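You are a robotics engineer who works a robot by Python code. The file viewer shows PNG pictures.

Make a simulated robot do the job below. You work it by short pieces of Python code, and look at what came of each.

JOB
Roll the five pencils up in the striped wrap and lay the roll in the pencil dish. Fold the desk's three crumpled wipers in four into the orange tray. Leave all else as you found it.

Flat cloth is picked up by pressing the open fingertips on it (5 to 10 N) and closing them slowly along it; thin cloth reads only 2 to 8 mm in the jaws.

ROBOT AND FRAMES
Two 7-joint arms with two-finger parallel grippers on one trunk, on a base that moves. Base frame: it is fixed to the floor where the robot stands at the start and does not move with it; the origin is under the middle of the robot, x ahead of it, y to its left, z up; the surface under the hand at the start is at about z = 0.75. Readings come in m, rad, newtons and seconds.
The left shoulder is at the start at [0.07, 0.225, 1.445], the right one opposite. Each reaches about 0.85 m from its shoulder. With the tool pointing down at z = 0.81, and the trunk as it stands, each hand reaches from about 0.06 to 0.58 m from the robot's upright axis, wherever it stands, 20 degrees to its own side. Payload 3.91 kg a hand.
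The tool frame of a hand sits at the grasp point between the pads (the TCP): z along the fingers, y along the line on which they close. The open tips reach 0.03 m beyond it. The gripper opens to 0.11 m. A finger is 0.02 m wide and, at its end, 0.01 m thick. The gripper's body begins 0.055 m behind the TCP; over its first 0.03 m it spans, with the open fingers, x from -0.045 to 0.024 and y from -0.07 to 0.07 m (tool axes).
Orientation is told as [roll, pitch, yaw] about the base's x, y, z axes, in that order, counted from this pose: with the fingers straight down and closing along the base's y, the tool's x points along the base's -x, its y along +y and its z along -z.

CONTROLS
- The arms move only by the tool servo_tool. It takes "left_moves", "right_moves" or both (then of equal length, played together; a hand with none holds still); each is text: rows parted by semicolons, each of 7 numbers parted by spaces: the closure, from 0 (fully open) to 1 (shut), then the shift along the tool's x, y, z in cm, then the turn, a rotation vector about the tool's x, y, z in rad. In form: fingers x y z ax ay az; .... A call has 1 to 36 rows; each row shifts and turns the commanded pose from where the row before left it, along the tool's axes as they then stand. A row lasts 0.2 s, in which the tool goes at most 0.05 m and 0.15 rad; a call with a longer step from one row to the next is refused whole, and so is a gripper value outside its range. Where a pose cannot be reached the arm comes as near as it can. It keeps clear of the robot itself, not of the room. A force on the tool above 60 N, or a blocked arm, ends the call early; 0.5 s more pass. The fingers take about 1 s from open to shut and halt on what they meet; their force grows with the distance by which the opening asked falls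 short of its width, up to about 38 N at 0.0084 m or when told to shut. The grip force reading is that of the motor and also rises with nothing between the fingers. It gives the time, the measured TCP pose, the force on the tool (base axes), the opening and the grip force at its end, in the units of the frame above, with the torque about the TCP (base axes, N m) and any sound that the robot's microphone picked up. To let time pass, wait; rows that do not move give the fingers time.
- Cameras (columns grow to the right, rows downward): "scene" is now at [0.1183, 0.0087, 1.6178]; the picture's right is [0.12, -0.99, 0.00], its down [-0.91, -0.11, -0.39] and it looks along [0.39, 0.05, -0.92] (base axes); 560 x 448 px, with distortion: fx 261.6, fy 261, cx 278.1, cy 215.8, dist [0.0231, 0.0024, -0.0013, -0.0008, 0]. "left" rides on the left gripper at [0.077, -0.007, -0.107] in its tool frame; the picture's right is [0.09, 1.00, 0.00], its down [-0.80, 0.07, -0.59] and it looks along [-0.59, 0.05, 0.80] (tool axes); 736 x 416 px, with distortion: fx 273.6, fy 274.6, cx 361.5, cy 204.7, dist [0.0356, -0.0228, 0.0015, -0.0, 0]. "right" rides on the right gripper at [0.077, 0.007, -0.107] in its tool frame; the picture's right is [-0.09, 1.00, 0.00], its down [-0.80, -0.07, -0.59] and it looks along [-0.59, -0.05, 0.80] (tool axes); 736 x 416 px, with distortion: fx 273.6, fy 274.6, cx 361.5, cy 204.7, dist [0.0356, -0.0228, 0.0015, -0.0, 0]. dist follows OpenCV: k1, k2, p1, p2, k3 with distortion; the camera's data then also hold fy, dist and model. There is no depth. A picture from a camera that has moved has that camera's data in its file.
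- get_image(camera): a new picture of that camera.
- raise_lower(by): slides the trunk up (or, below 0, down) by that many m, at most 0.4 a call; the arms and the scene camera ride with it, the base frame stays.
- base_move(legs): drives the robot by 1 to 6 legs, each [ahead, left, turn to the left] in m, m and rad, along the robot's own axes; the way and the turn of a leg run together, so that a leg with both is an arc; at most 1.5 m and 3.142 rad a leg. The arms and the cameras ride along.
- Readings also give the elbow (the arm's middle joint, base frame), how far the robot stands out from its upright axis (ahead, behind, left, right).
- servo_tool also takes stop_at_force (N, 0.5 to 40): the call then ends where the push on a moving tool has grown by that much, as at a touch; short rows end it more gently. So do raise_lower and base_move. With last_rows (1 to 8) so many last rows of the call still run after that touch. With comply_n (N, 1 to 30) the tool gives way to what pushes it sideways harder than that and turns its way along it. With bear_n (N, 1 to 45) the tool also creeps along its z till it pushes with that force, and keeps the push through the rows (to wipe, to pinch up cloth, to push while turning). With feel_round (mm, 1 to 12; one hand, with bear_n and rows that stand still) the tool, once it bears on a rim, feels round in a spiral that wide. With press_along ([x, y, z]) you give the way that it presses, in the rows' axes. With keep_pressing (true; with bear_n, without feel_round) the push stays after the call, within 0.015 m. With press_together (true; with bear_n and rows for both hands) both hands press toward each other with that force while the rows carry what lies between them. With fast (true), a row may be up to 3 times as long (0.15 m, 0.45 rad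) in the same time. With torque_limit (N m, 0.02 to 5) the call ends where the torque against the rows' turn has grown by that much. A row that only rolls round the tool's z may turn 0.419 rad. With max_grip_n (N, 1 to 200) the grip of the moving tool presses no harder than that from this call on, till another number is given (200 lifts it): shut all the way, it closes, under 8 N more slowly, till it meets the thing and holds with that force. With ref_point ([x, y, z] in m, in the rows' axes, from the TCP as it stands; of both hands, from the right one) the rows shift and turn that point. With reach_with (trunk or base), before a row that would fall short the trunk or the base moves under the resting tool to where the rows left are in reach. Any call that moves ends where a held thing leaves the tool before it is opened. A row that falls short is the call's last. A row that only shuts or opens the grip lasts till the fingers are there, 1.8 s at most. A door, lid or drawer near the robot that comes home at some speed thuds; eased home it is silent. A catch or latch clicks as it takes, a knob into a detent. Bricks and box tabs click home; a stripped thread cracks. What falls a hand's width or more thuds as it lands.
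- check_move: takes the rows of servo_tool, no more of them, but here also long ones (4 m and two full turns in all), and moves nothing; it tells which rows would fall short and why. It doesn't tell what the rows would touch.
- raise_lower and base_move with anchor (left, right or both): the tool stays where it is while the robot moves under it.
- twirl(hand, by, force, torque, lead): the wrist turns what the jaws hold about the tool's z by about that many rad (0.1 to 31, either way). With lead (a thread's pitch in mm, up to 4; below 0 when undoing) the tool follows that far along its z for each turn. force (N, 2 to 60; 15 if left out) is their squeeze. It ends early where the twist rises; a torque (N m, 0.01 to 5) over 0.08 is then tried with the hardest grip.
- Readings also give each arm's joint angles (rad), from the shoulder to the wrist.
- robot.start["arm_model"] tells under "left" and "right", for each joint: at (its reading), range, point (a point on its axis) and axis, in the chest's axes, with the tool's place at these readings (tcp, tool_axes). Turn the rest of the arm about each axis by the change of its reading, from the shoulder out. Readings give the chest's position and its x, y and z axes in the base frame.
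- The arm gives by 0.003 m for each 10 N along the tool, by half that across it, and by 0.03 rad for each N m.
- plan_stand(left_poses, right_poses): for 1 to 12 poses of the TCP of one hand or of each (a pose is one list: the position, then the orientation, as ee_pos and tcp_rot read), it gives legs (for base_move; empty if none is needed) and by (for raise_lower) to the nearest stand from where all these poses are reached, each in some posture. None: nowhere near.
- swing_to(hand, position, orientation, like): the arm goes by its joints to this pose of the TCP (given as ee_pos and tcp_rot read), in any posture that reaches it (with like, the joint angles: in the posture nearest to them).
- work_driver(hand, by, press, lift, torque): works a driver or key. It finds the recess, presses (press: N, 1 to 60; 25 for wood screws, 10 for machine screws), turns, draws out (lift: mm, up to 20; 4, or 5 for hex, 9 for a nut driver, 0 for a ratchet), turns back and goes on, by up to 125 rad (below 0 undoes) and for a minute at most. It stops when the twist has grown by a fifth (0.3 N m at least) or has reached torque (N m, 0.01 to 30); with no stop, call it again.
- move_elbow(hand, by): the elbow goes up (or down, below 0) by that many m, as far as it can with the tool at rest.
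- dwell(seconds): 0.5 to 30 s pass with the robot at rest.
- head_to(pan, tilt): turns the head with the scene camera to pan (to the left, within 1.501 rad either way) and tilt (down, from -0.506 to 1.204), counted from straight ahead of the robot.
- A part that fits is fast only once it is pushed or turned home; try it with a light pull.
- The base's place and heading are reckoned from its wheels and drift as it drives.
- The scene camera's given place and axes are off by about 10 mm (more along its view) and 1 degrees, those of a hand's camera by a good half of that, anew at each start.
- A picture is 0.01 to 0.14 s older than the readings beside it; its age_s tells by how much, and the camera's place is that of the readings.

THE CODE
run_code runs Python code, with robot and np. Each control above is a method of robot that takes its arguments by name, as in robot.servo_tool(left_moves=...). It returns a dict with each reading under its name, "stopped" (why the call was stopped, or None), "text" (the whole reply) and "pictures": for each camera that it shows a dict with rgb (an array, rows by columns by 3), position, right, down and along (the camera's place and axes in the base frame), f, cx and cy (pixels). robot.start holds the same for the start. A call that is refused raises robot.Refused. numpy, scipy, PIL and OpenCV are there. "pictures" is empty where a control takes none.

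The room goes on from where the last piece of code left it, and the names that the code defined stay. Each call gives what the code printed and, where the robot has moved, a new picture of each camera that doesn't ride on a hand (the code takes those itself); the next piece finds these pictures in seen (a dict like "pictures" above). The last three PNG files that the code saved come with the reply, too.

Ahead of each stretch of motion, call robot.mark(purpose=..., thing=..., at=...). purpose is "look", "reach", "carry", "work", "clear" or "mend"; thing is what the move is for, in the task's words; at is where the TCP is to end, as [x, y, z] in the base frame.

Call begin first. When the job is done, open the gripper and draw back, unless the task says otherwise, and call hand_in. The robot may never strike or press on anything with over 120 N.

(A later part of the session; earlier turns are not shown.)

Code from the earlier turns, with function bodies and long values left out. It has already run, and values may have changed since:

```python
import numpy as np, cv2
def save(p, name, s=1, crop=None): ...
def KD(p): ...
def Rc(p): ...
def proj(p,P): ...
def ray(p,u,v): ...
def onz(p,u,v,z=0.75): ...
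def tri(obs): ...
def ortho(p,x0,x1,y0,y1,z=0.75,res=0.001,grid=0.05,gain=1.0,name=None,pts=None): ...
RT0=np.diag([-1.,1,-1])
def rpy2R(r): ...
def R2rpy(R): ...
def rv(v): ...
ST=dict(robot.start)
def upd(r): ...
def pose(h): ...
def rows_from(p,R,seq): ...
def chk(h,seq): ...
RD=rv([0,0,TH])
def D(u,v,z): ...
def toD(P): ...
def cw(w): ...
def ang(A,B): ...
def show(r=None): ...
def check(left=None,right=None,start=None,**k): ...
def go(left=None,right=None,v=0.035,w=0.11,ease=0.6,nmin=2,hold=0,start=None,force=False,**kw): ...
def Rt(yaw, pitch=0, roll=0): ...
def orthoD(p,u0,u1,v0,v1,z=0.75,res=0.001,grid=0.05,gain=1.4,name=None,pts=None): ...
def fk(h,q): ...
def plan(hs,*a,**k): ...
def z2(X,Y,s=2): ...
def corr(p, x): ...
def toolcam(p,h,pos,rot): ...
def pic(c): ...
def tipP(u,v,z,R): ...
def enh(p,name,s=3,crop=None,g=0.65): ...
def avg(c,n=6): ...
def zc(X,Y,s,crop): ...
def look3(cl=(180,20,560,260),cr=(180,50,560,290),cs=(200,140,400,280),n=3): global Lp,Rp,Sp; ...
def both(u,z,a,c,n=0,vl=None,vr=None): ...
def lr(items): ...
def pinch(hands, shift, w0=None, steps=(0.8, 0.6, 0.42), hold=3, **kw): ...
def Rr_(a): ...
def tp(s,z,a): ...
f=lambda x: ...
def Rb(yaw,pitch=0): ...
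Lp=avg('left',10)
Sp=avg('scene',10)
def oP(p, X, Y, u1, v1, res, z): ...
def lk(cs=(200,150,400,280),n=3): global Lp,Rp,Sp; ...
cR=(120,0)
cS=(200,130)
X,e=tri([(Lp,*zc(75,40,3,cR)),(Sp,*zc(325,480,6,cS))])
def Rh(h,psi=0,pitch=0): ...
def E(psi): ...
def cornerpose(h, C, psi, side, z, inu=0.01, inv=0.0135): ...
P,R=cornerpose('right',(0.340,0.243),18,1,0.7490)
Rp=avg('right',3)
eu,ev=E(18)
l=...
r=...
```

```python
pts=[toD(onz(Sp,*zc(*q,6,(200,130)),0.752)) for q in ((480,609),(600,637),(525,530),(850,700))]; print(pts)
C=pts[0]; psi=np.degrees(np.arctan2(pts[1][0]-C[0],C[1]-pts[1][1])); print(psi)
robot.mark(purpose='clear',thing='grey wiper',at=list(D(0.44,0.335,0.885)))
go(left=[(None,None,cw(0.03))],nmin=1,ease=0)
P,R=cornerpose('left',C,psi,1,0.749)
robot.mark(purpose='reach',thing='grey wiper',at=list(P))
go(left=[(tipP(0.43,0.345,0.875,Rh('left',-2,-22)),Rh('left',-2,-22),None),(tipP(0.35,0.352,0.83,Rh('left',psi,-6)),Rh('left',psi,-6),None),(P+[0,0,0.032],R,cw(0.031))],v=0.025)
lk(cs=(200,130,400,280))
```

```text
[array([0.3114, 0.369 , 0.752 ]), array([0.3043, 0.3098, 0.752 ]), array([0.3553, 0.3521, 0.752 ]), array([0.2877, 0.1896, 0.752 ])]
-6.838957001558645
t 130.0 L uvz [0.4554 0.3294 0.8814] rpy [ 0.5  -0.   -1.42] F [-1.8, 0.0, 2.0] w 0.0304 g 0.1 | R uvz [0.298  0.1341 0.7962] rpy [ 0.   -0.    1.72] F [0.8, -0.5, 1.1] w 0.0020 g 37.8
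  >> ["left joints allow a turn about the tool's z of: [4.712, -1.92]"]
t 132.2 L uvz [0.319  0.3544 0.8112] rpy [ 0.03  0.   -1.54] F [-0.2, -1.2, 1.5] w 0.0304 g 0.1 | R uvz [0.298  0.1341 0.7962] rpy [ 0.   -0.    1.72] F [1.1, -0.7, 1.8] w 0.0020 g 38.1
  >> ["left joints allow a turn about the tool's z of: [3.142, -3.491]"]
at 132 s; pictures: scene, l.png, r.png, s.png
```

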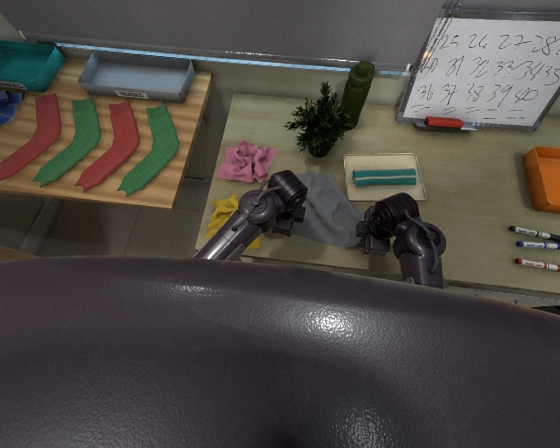

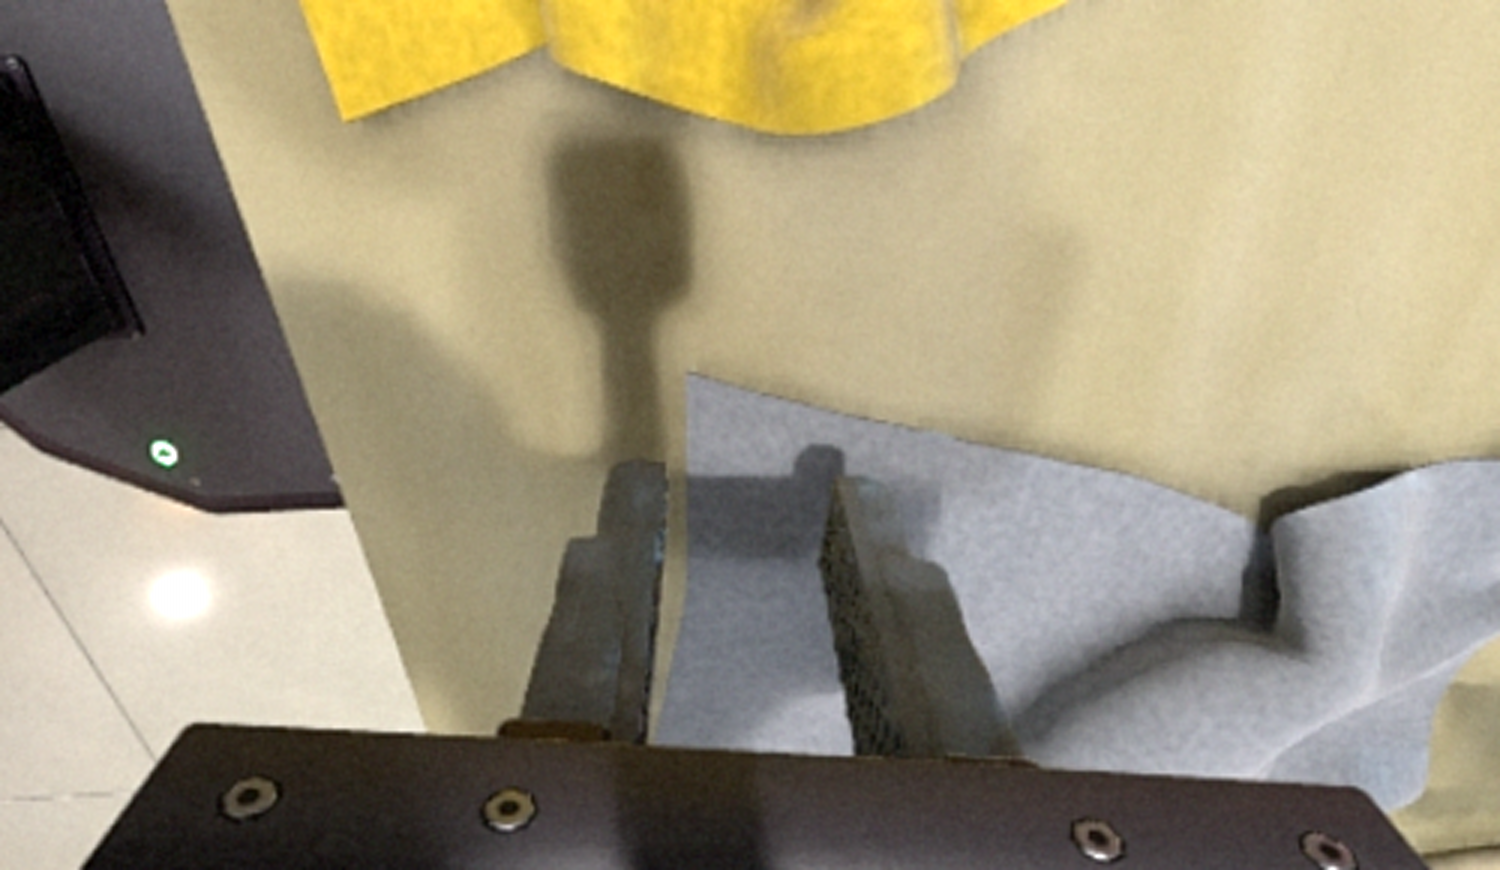

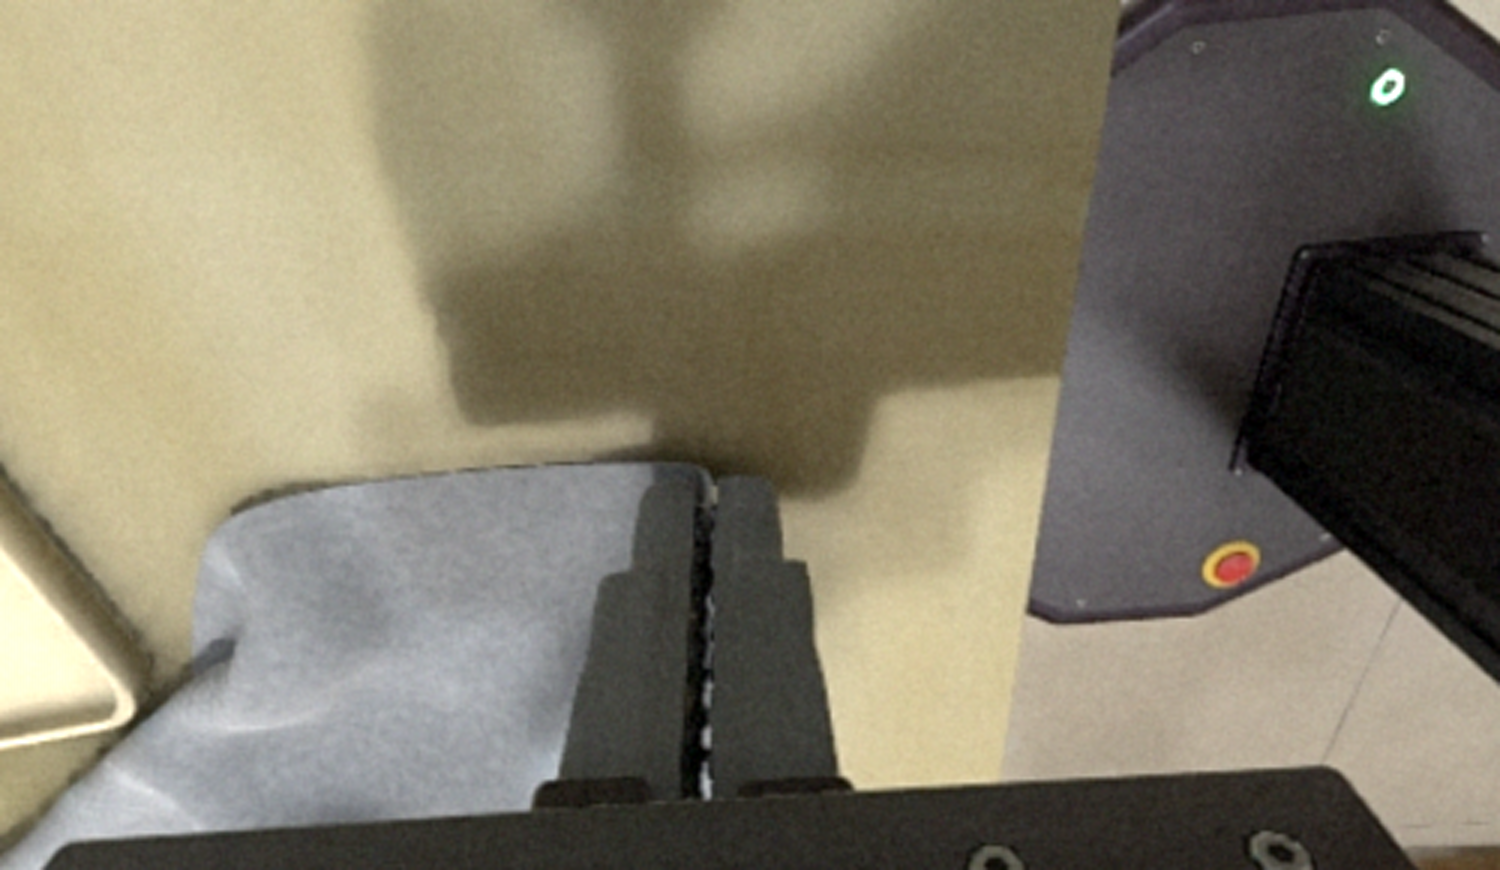

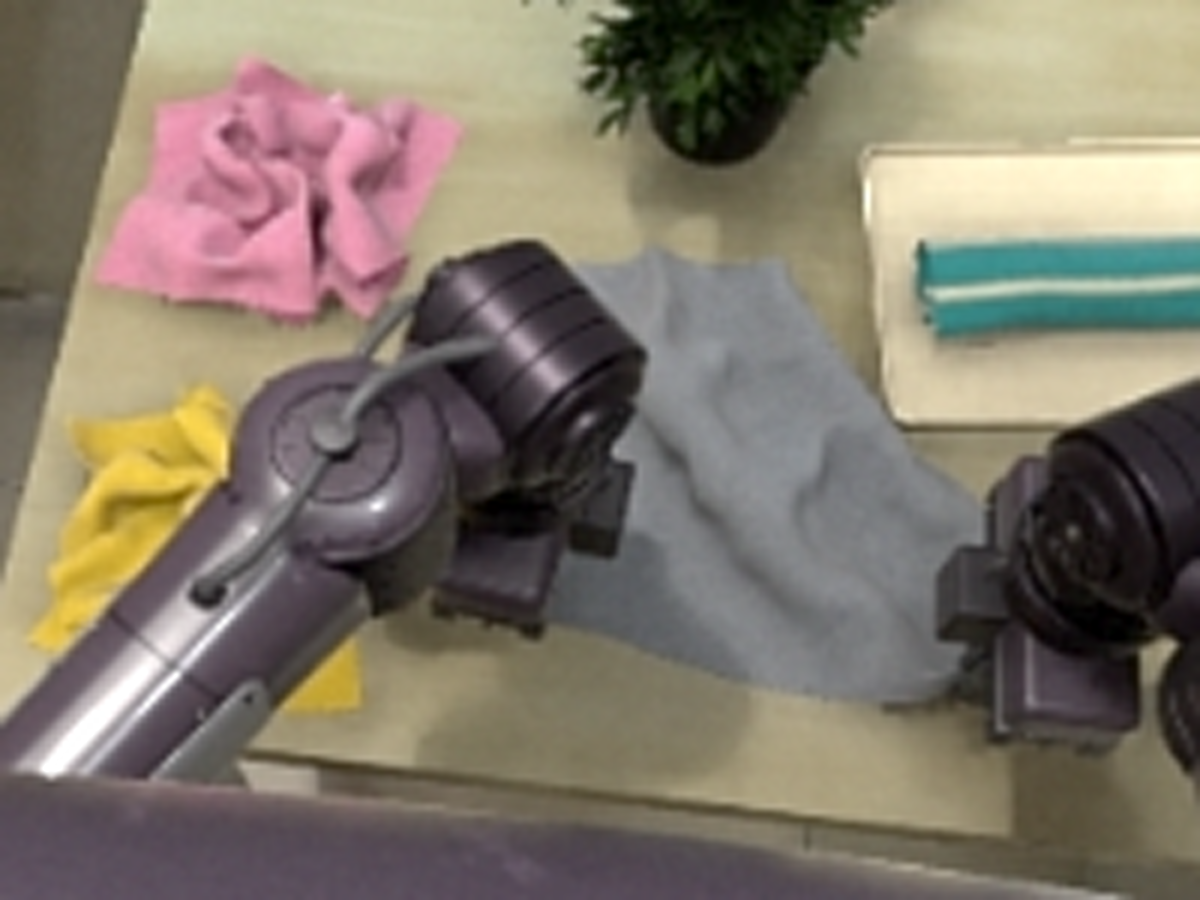

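```python
C=toD(onz(Lp,*zc(688,372,3,cR),0.752)); C2=toD(onz(Lp,*zc(686,600,3,cR),0.752)); psi=np.degrees(np.arctan2(C2[0]-C[0],C[1]-C2[1])); print(C,psi)
P,R=cornerpose('left',C,psi,1,0.7490,inv=0.014)
go(left=[(P,R,cw(0.031))],v=0.007,ease=0.9,hold=2)
assert ST['left_wrist_force'][2]>3
eu,ev=E(psi); pinch(['left'],dict(left=D(*(0.010*eu),0)))
def two(items,vl,vr):
    return dict(left=[(tipP(x[0],vl,x[1],Rh('left',0,x[2])),Rh('left',0,x[2]),x[3] if len(x)>3 else None,x[4] if len(x)>4 else 0) for x in items],
                right=[(tipP(x[0],vr,x[1],Rh('right',0,x[2])),Rh('right',0,x[2]),x[3] if len(x)>3 else None,x[4] if len(x)>4 else 0) for x in items])
for a in (0,-15,-30,-45):
    for u in (0.28,0.32):
        k=two([(0.32,0.86,a/2),(u+0.01,1.02,a),(u,0.99,a),(0.42,0.86,a/2),(0.36,0.83,-30),(0.31,0.77,-45)],0.392,0.168); print(a,u,check(**k)[:330])
```

```text
[0.3114 0.3712 0.752 ] -4.022754192054972
t 133.7 L uvz [0.3196 0.3569 0.781 ] rpy [ 0.04  0.   -1.5 ] F [0.1, -0.6, 4.9] w 0.0304 g 0.1 | R uvz [0.2977 0.134  0.7962] rpy [ 0.   -0.    1.72] F [1.2, -0.7, 1.8] w 0.0020 g 38.2
  >> ["left joints allow a turn about the tool's z of: [4.538, -2.443]"]
t 135.7 L uvz [0.3298 0.3563 0.7814] rpy [ 0.04 -0.   -1.49] F [-3.6, -0.1, 7.7] w 0.0023 g 38.0 | R uvz [0.2978 0.134  0.7962] rpy [ 0.   -0.    1.72] F [1.1, -0.7, 1.8] w 0.0020 g 38.3
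  >> ["left joints allow a turn about the tool's z of: [4.538, -2.269]"]
0 0.28 [27 rows] right hand would fall short: row 8, 9, 10, 11 (row 8: joint 6 at its end (1 is at the shoulder); short by 0.008 m and 0.0 rad; another posture of the arm reaches the last pose; with reach_with the robot looks for a place from which the rows are in reach)
0 0.32 [25 rows] right hand would fall short: row 8, 9, 10 (row 8: joint 6 at its end (1 is at the shoulder); short by 0.028 m and 0.0 rad; another posture of the arm reaches the last pose; with reach_with the robot looks for a place from which the rows are in reach)
-15 0.28 [26 rows] every row is in reach
-15 0.32 [24 rows] right hand would fall short: row 10 (row 10: joint 6 at its end (1 is at the shoulder); short by 0.009 m and 0.017 rad; another posture of the arm reaches the last pose; with reach_with the robot looks for a place from which the rows are in reach)
-30 0.28 [24 rows] right hand would fall short: row 10, 11 (row 10: the arm would meet the robot's body; short by 0.026 m and 0.052 rad; another posture of the arm reaches the last pose; with reach_with the robot looks for a place from which the rows are in reach)
-30 0.32 [21 rows] every row is in reach
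-45 0.28 [24 rows] left hand would fall short: row 10, 11 (row 10: the arm would meet the robot's body; short by 0.011 m and 0.035 rad; another posture of the arm reaches the last pose; with reach_with the robot looks for a place from which the rows are in reach)
right hand would fall short: row 9, 10, 11 (row 9: joint 4 at its end (1 is
-45 0.32 [21 rows] right hand would fall short: row 9 (row 9: joint 4 at its end (1 is at the shoulder); short by 0.021 m and 0.052 rad; another posture of the arm reaches the last pose; with reach_with the robot looks for a place from which the rows are in reach)
at 136 s; pictures: scene
```

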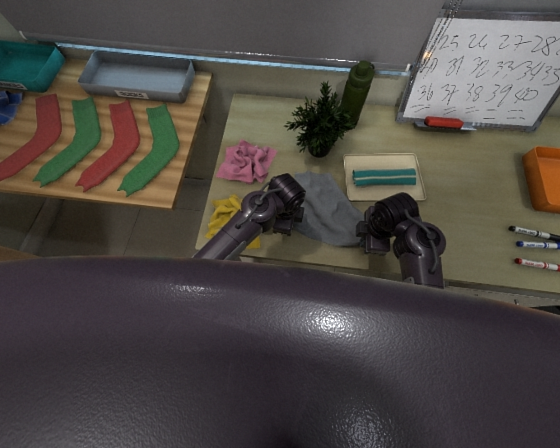

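```python
VLw,VRw=0.392,0.169
k=two([(0.32,0.86,-7),(0.288,1.015,-16)],VLw,VRw)
k['left'][0]=(tipP(0.325,0.372,0.86,Rh('left',0,-7)),Rh('left',0,-7),None); k['right'][0]=(tipP(0.315,0.150,0.86,Rh('right',0,-7)),Rh('right',0,-7),None)
print(check(**k,v=0.028))
robot.mark(purpose='work',thing='grey wiper',at=list(k['left'][-1][0]))
go(**k,v=0.028)
lk(cs=(180,130,440,300))
```

```text
[10 rows] every row is in reach
t 141.1 L uvz [0.2799 0.391  1.0427] rpy [ 0.27  0.   -1.42] F [0.8, -0.1, 0.3] w 0.0023 g 37.9 | R uvz [0.2801 0.169  1.0439] rpy [-0.28  0.    1.72] F [1.6, 0.4, 0.0] w 0.0020 g 38.3
  >> ["left joints allow a turn about the tool's z of: [5.061, -1.047]", "right joints allow a turn about the tool's z of: [0.349, -1.571]"]
at 141 s; pictures: scene, l.png, r.png, s.png
```

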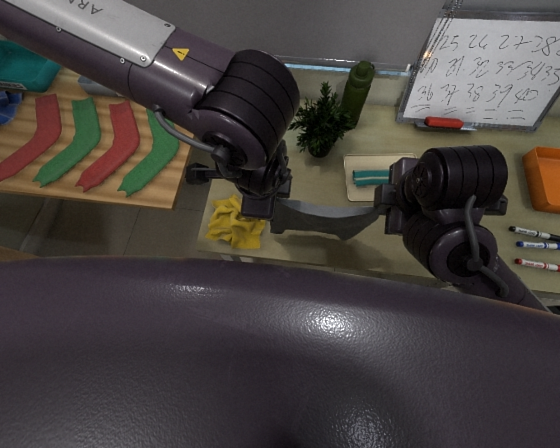

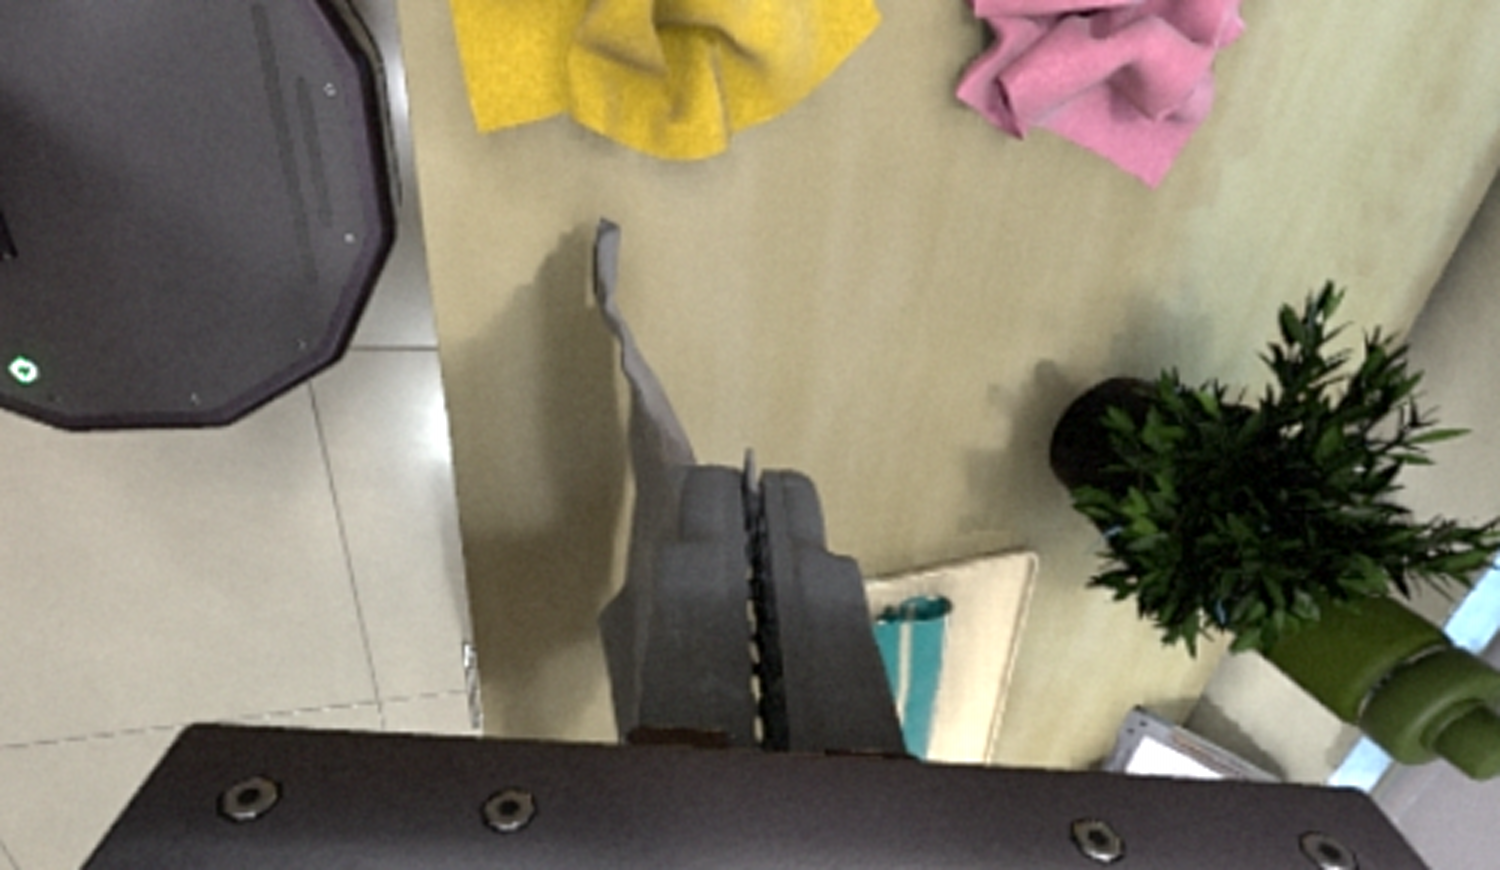

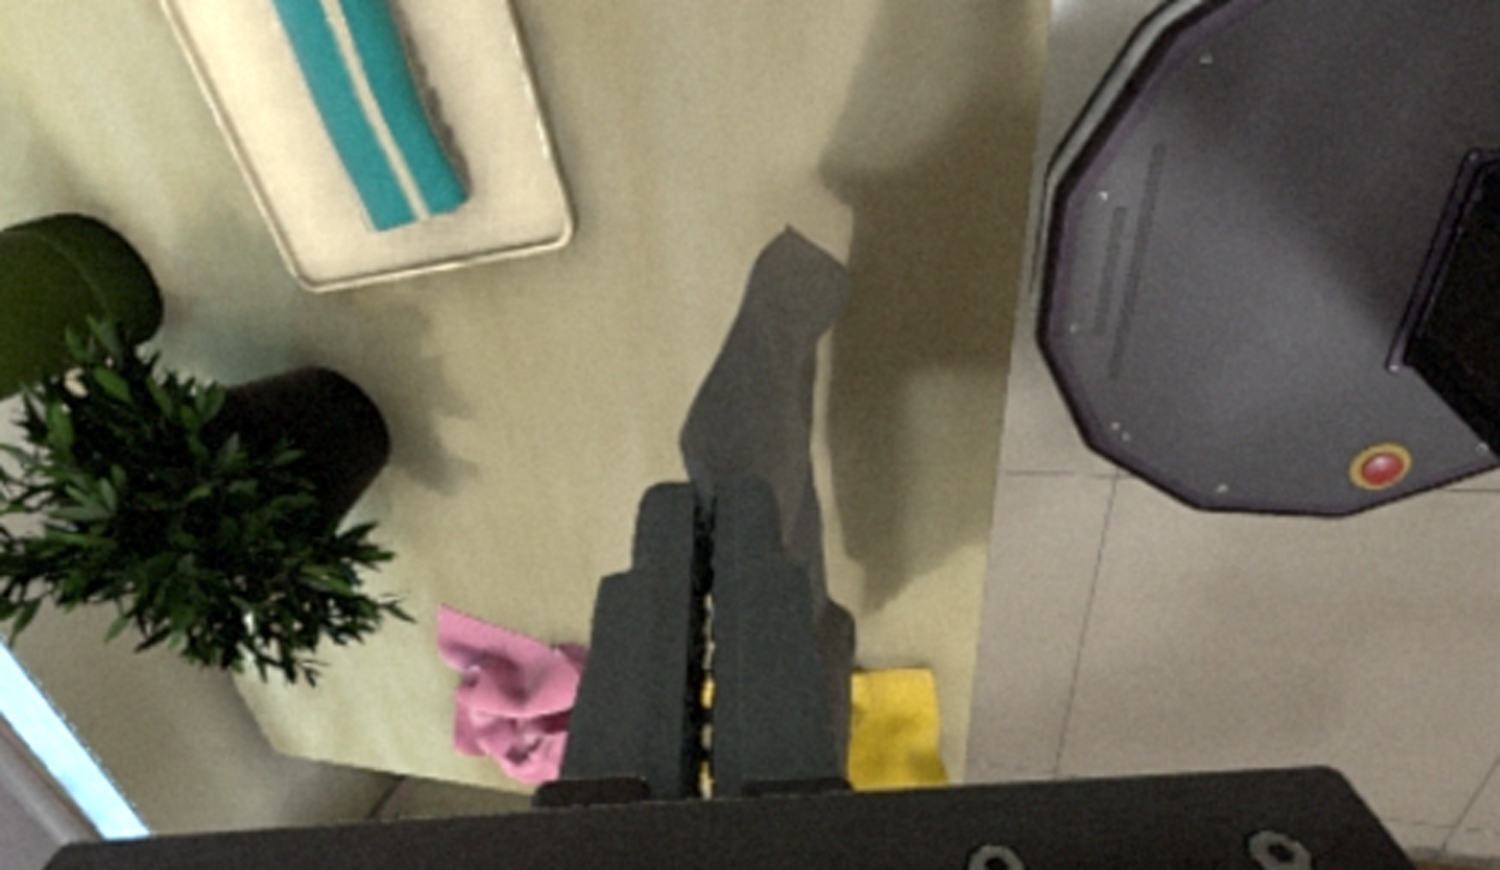

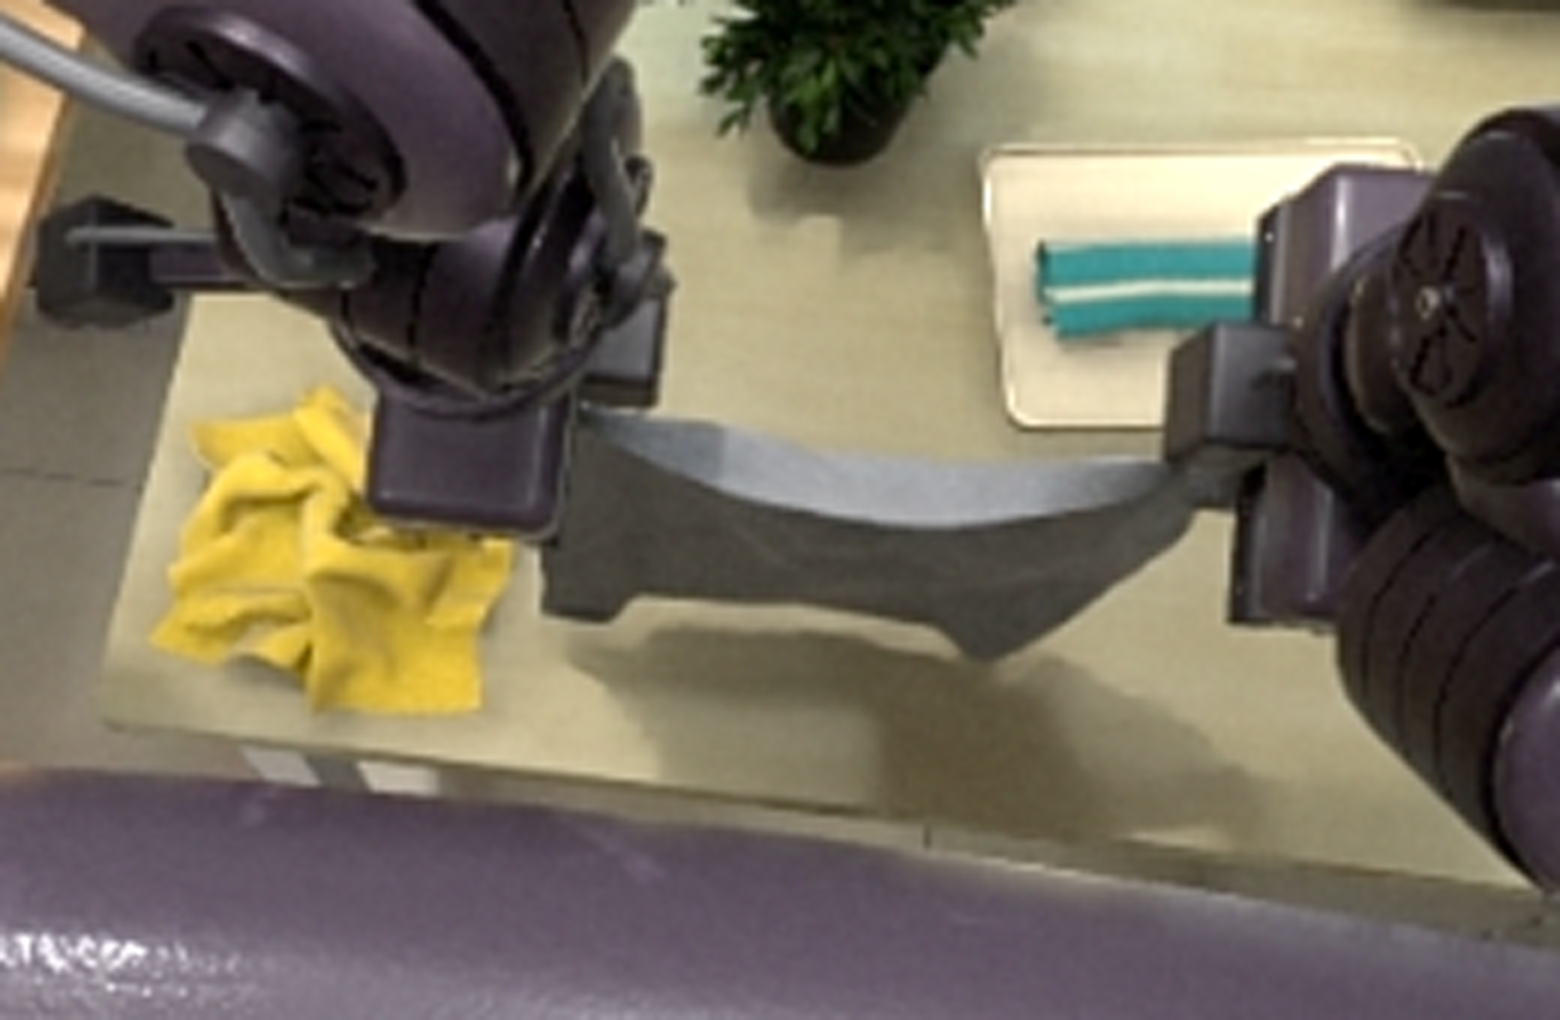

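```python
VLw,VRw=0.396,0.168
k=two([(0.296,0.988,-16),(0.33,0.968,-16),(0.385,0.925,-16),(0.445,0.865,-16)],VLw,VRw)
print(check(**k,v=0.018))
robot.mark(purpose='work',thing='grey wiper',at=list(k['left'][-1][0]))
go(**k,v=0.018)
lk(cs=(180,130,440,300)); enh(Lp,'l.png',2,g=0.85); enh(Rp,'r.png',2,g=0.85)
```

```text
[13 rows] every row is in reach
t 147.0 L uvz [0.4375 0.3966 0.8939] rpy [ 0.28  0.   -1.42] F [-1.0, 0.2, 0.6] w 0.0023 g 38.1 | R uvz [0.4373 0.1679 0.8939] rpy [-0.28  0.    1.72] F [-1.3, -2.1, 1.4] w 0.0020 g 38.5
  >> ["left joints allow a turn about the tool's z of: [4.538, -5.236]", "right joints allow a turn about the tool's z of: [5.76, -2.967]"]
at 147 s; pictures: scene, s.png, l.png, r.png
```

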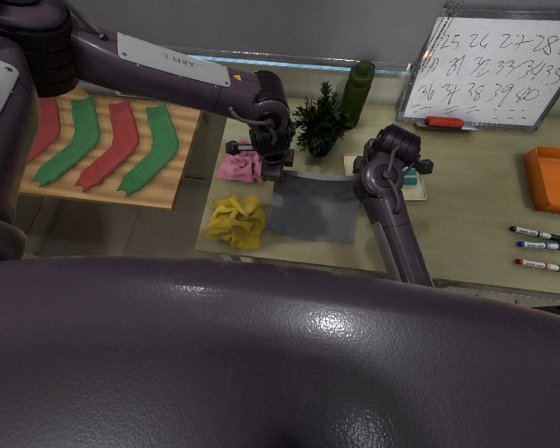

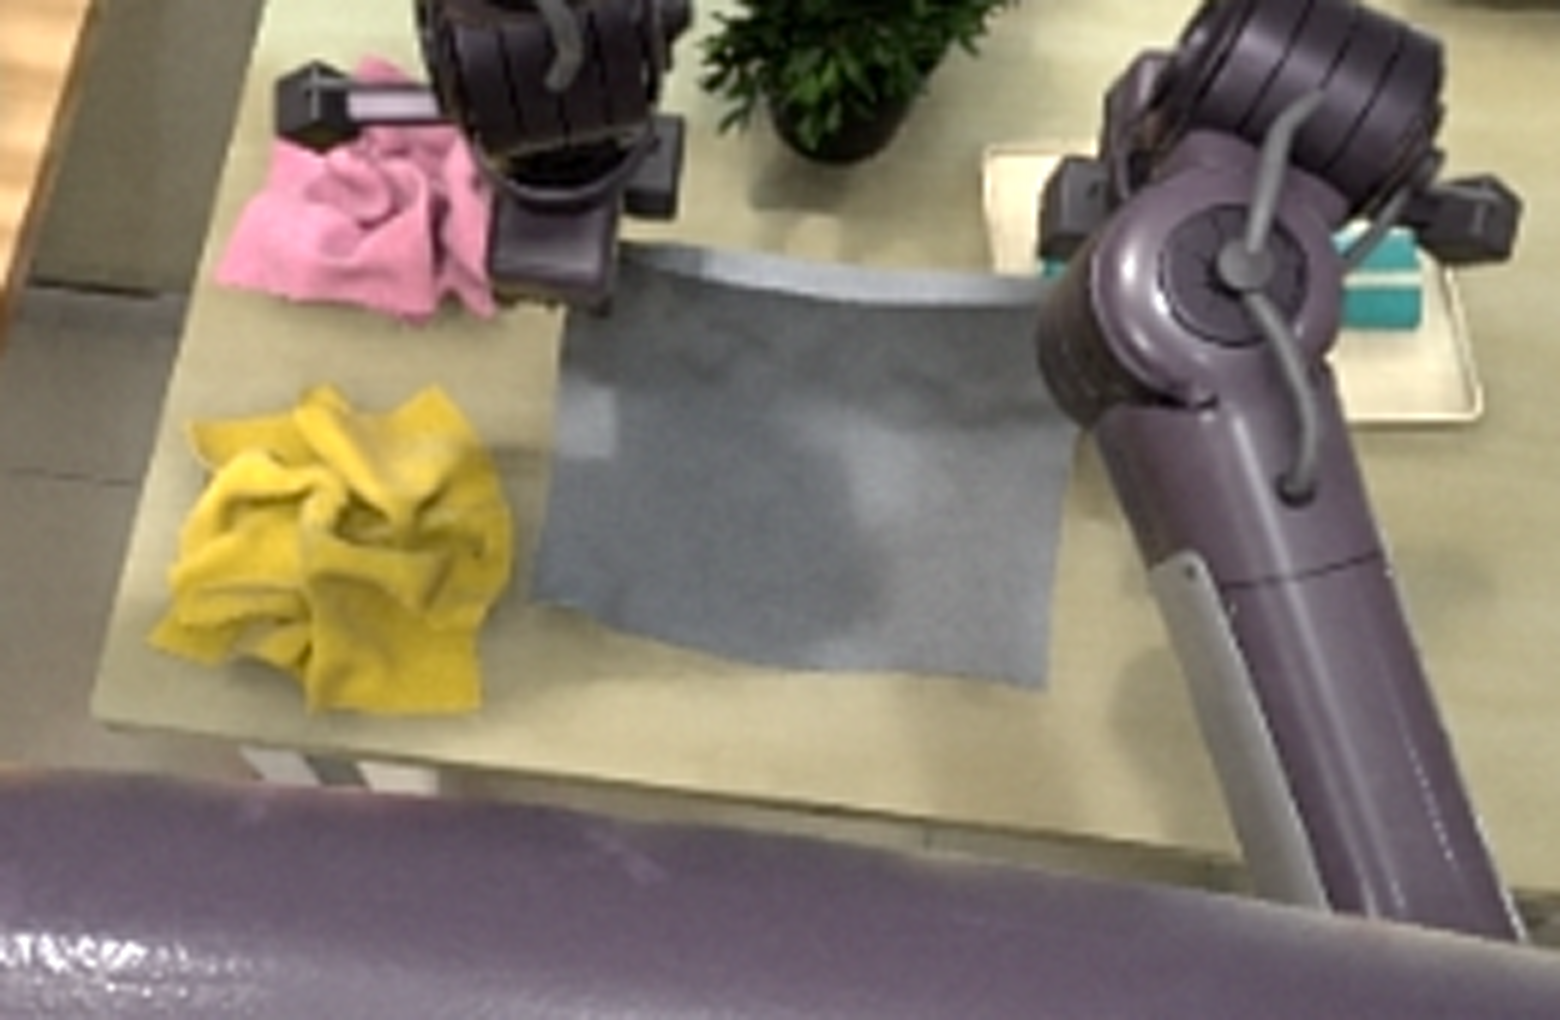

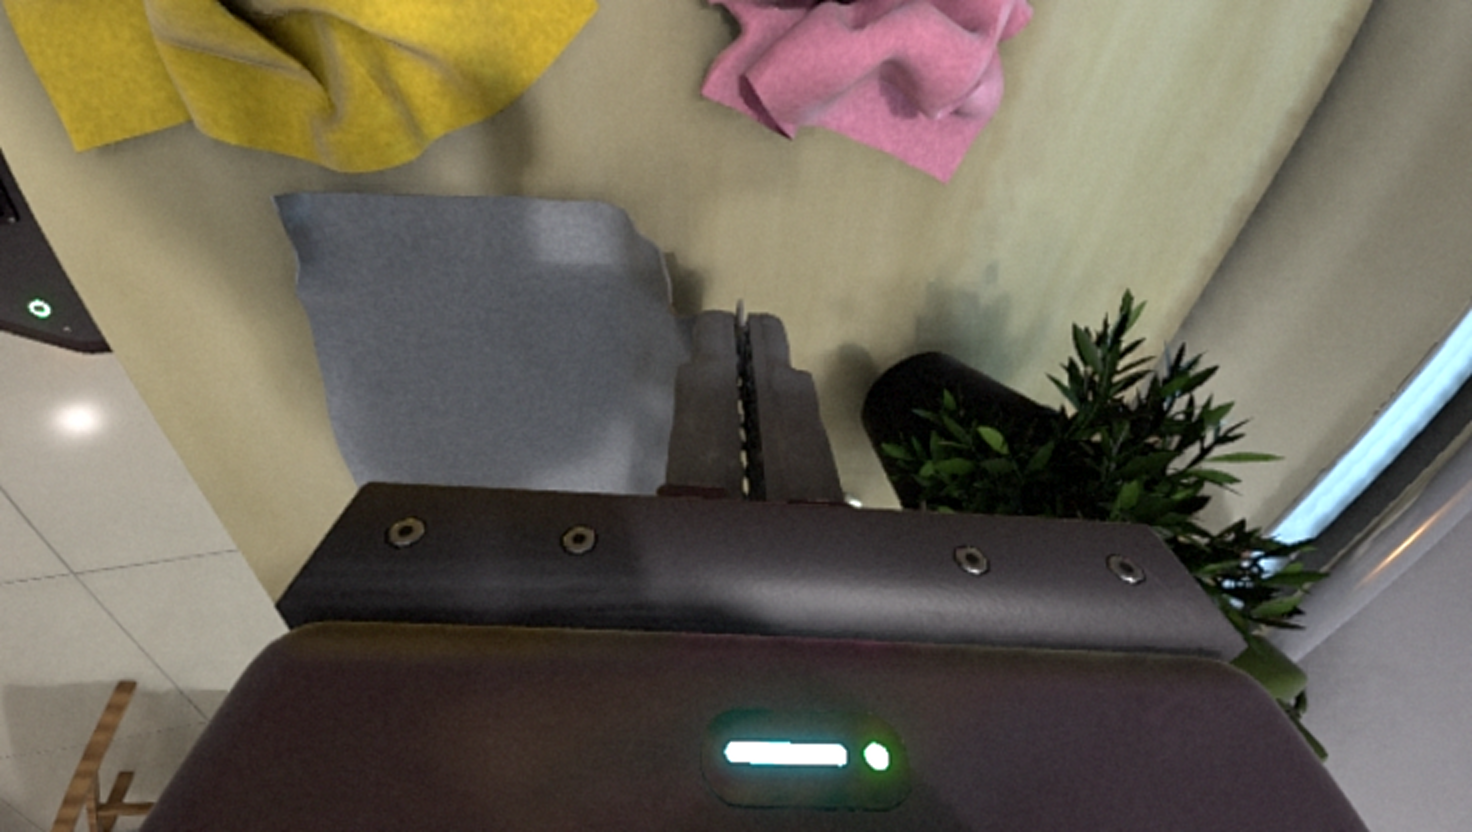

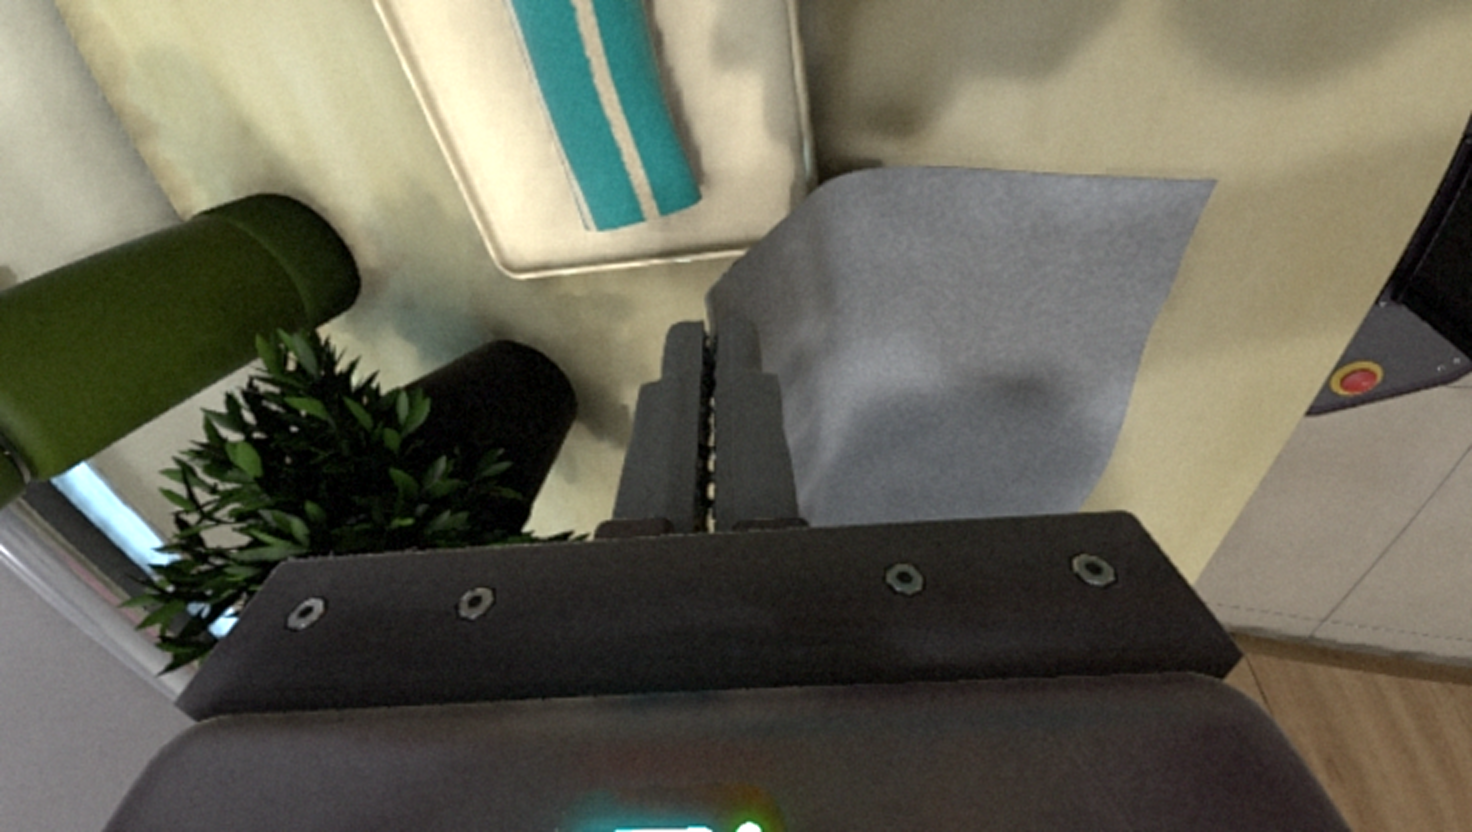

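```python
BL=toD(onz(Lp,*z2(274,195),0.753)); BR=toD(onz(Rp,*z2(1216,180),0.752)); print(BL,BR)
for q in ((300,290),(330,420),(358,482),(600,200)): print('L',toD(onz(Lp,*z2(*q),0.752)))
for q in ((1160,300),(1110,460),(900,167)): print('R',toD(onz(Rp,*z2(*q),0.752)))
print(ST['left_joint angles'],ST['left_elbow'],ST['right_joint angles'],ST['right_elbow'])
def foldpath(uL,uR,vL,vR,v0L,v0R,d=0.021):
    out=dict(left=[],right=[])
    for du,z,a,f in ((0.105,0.858,-22,0.3),(0.065,0.838,-31,0.6),(0.035,0.803,-40,0.9),(d,0.768,-45,1)):
        for h,u,v,v0 in (('left',uL,vL,v0L),('right',uR,vR,v0R)):
            R=Rh(h,0,a); out[h].append((tipP(u+du,v0+(v-v0)*f,z,R),R,None))
    return out
k=foldpath(BL[0]-0.003,BR[0],BL[1]-0.013,BR[1]+0.011,VLw,VRw); print(check(**k,v=0.016))
```

```text
[0.3058 0.4033 0.753 ] [0.2984 0.1553 0.752 ]
L [0.3022 0.3662 0.752 ]
L [0.2942 0.3018 0.752 ]
L [0.2952 0.262  0.752 ]
L [0.4212 0.4026 0.752 ]
R [0.3002 0.2004 0.752 ]
R [0.2934 0.2837 0.752 ]
R [0.4028 0.1489 0.752 ]
[1.534, 0.333, -2.07, 1.606, -0.977, -0.323, 1.255] [0.197, 0.674, 1.293] [0.075, 0.049, -0.349, 1.752, 0.737, -1.527, -1.953] [0.034, 0.103, 1.015]
[12 rows] every row is in reach
at 147 s; pictures: scene
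```

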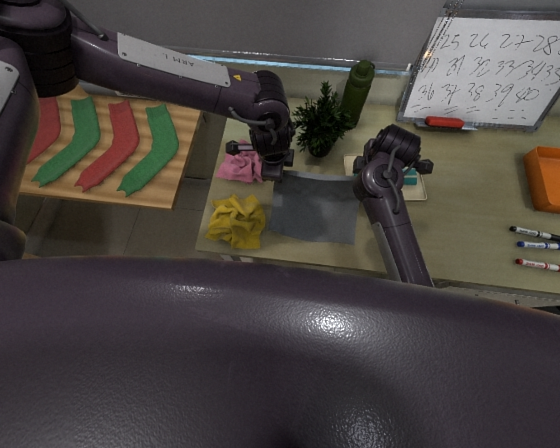

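```python
robot.mark(purpose='work',thing='grey wiper',at=list(k['left'][-1][0]))
go(**k,v=0.016)
lk(cs=(220,170,400,290))
print(ST['left_joint angles'],ST['left_elbow'],ST['right_joint angles'],ST['right_elbow'])
```

```text
t 149.9 L uvz [0.3016 0.3906 0.7886] rpy [ 0.79  0.   -1.43] F [0.7, 0.7, 1.2] w 0.0023 g 38.1 | R uvz [0.2976 0.1664 0.7901] rpy [-0.78 -0.    1.72] F [1.3, -2.4, 2.2] w 0.0020 g 38.0
  >> ["left joints allow a turn about the tool's z of: [4.887, -4.712]", "right joints allow a turn about the tool's z of: [0.175, -2.967]"]
[1.215, 0.108, -2.464, 1.731, -0.637, -1.271, 1.518] [0.193, 0.611, 1.195] [-0.679, -0.049, -0.18, 1.883, 0.199, -0.412, -1.681] [-0.182, 0.097, 1.069]
at 150 s; pictures: scene, l.png, r.png, s.png
```

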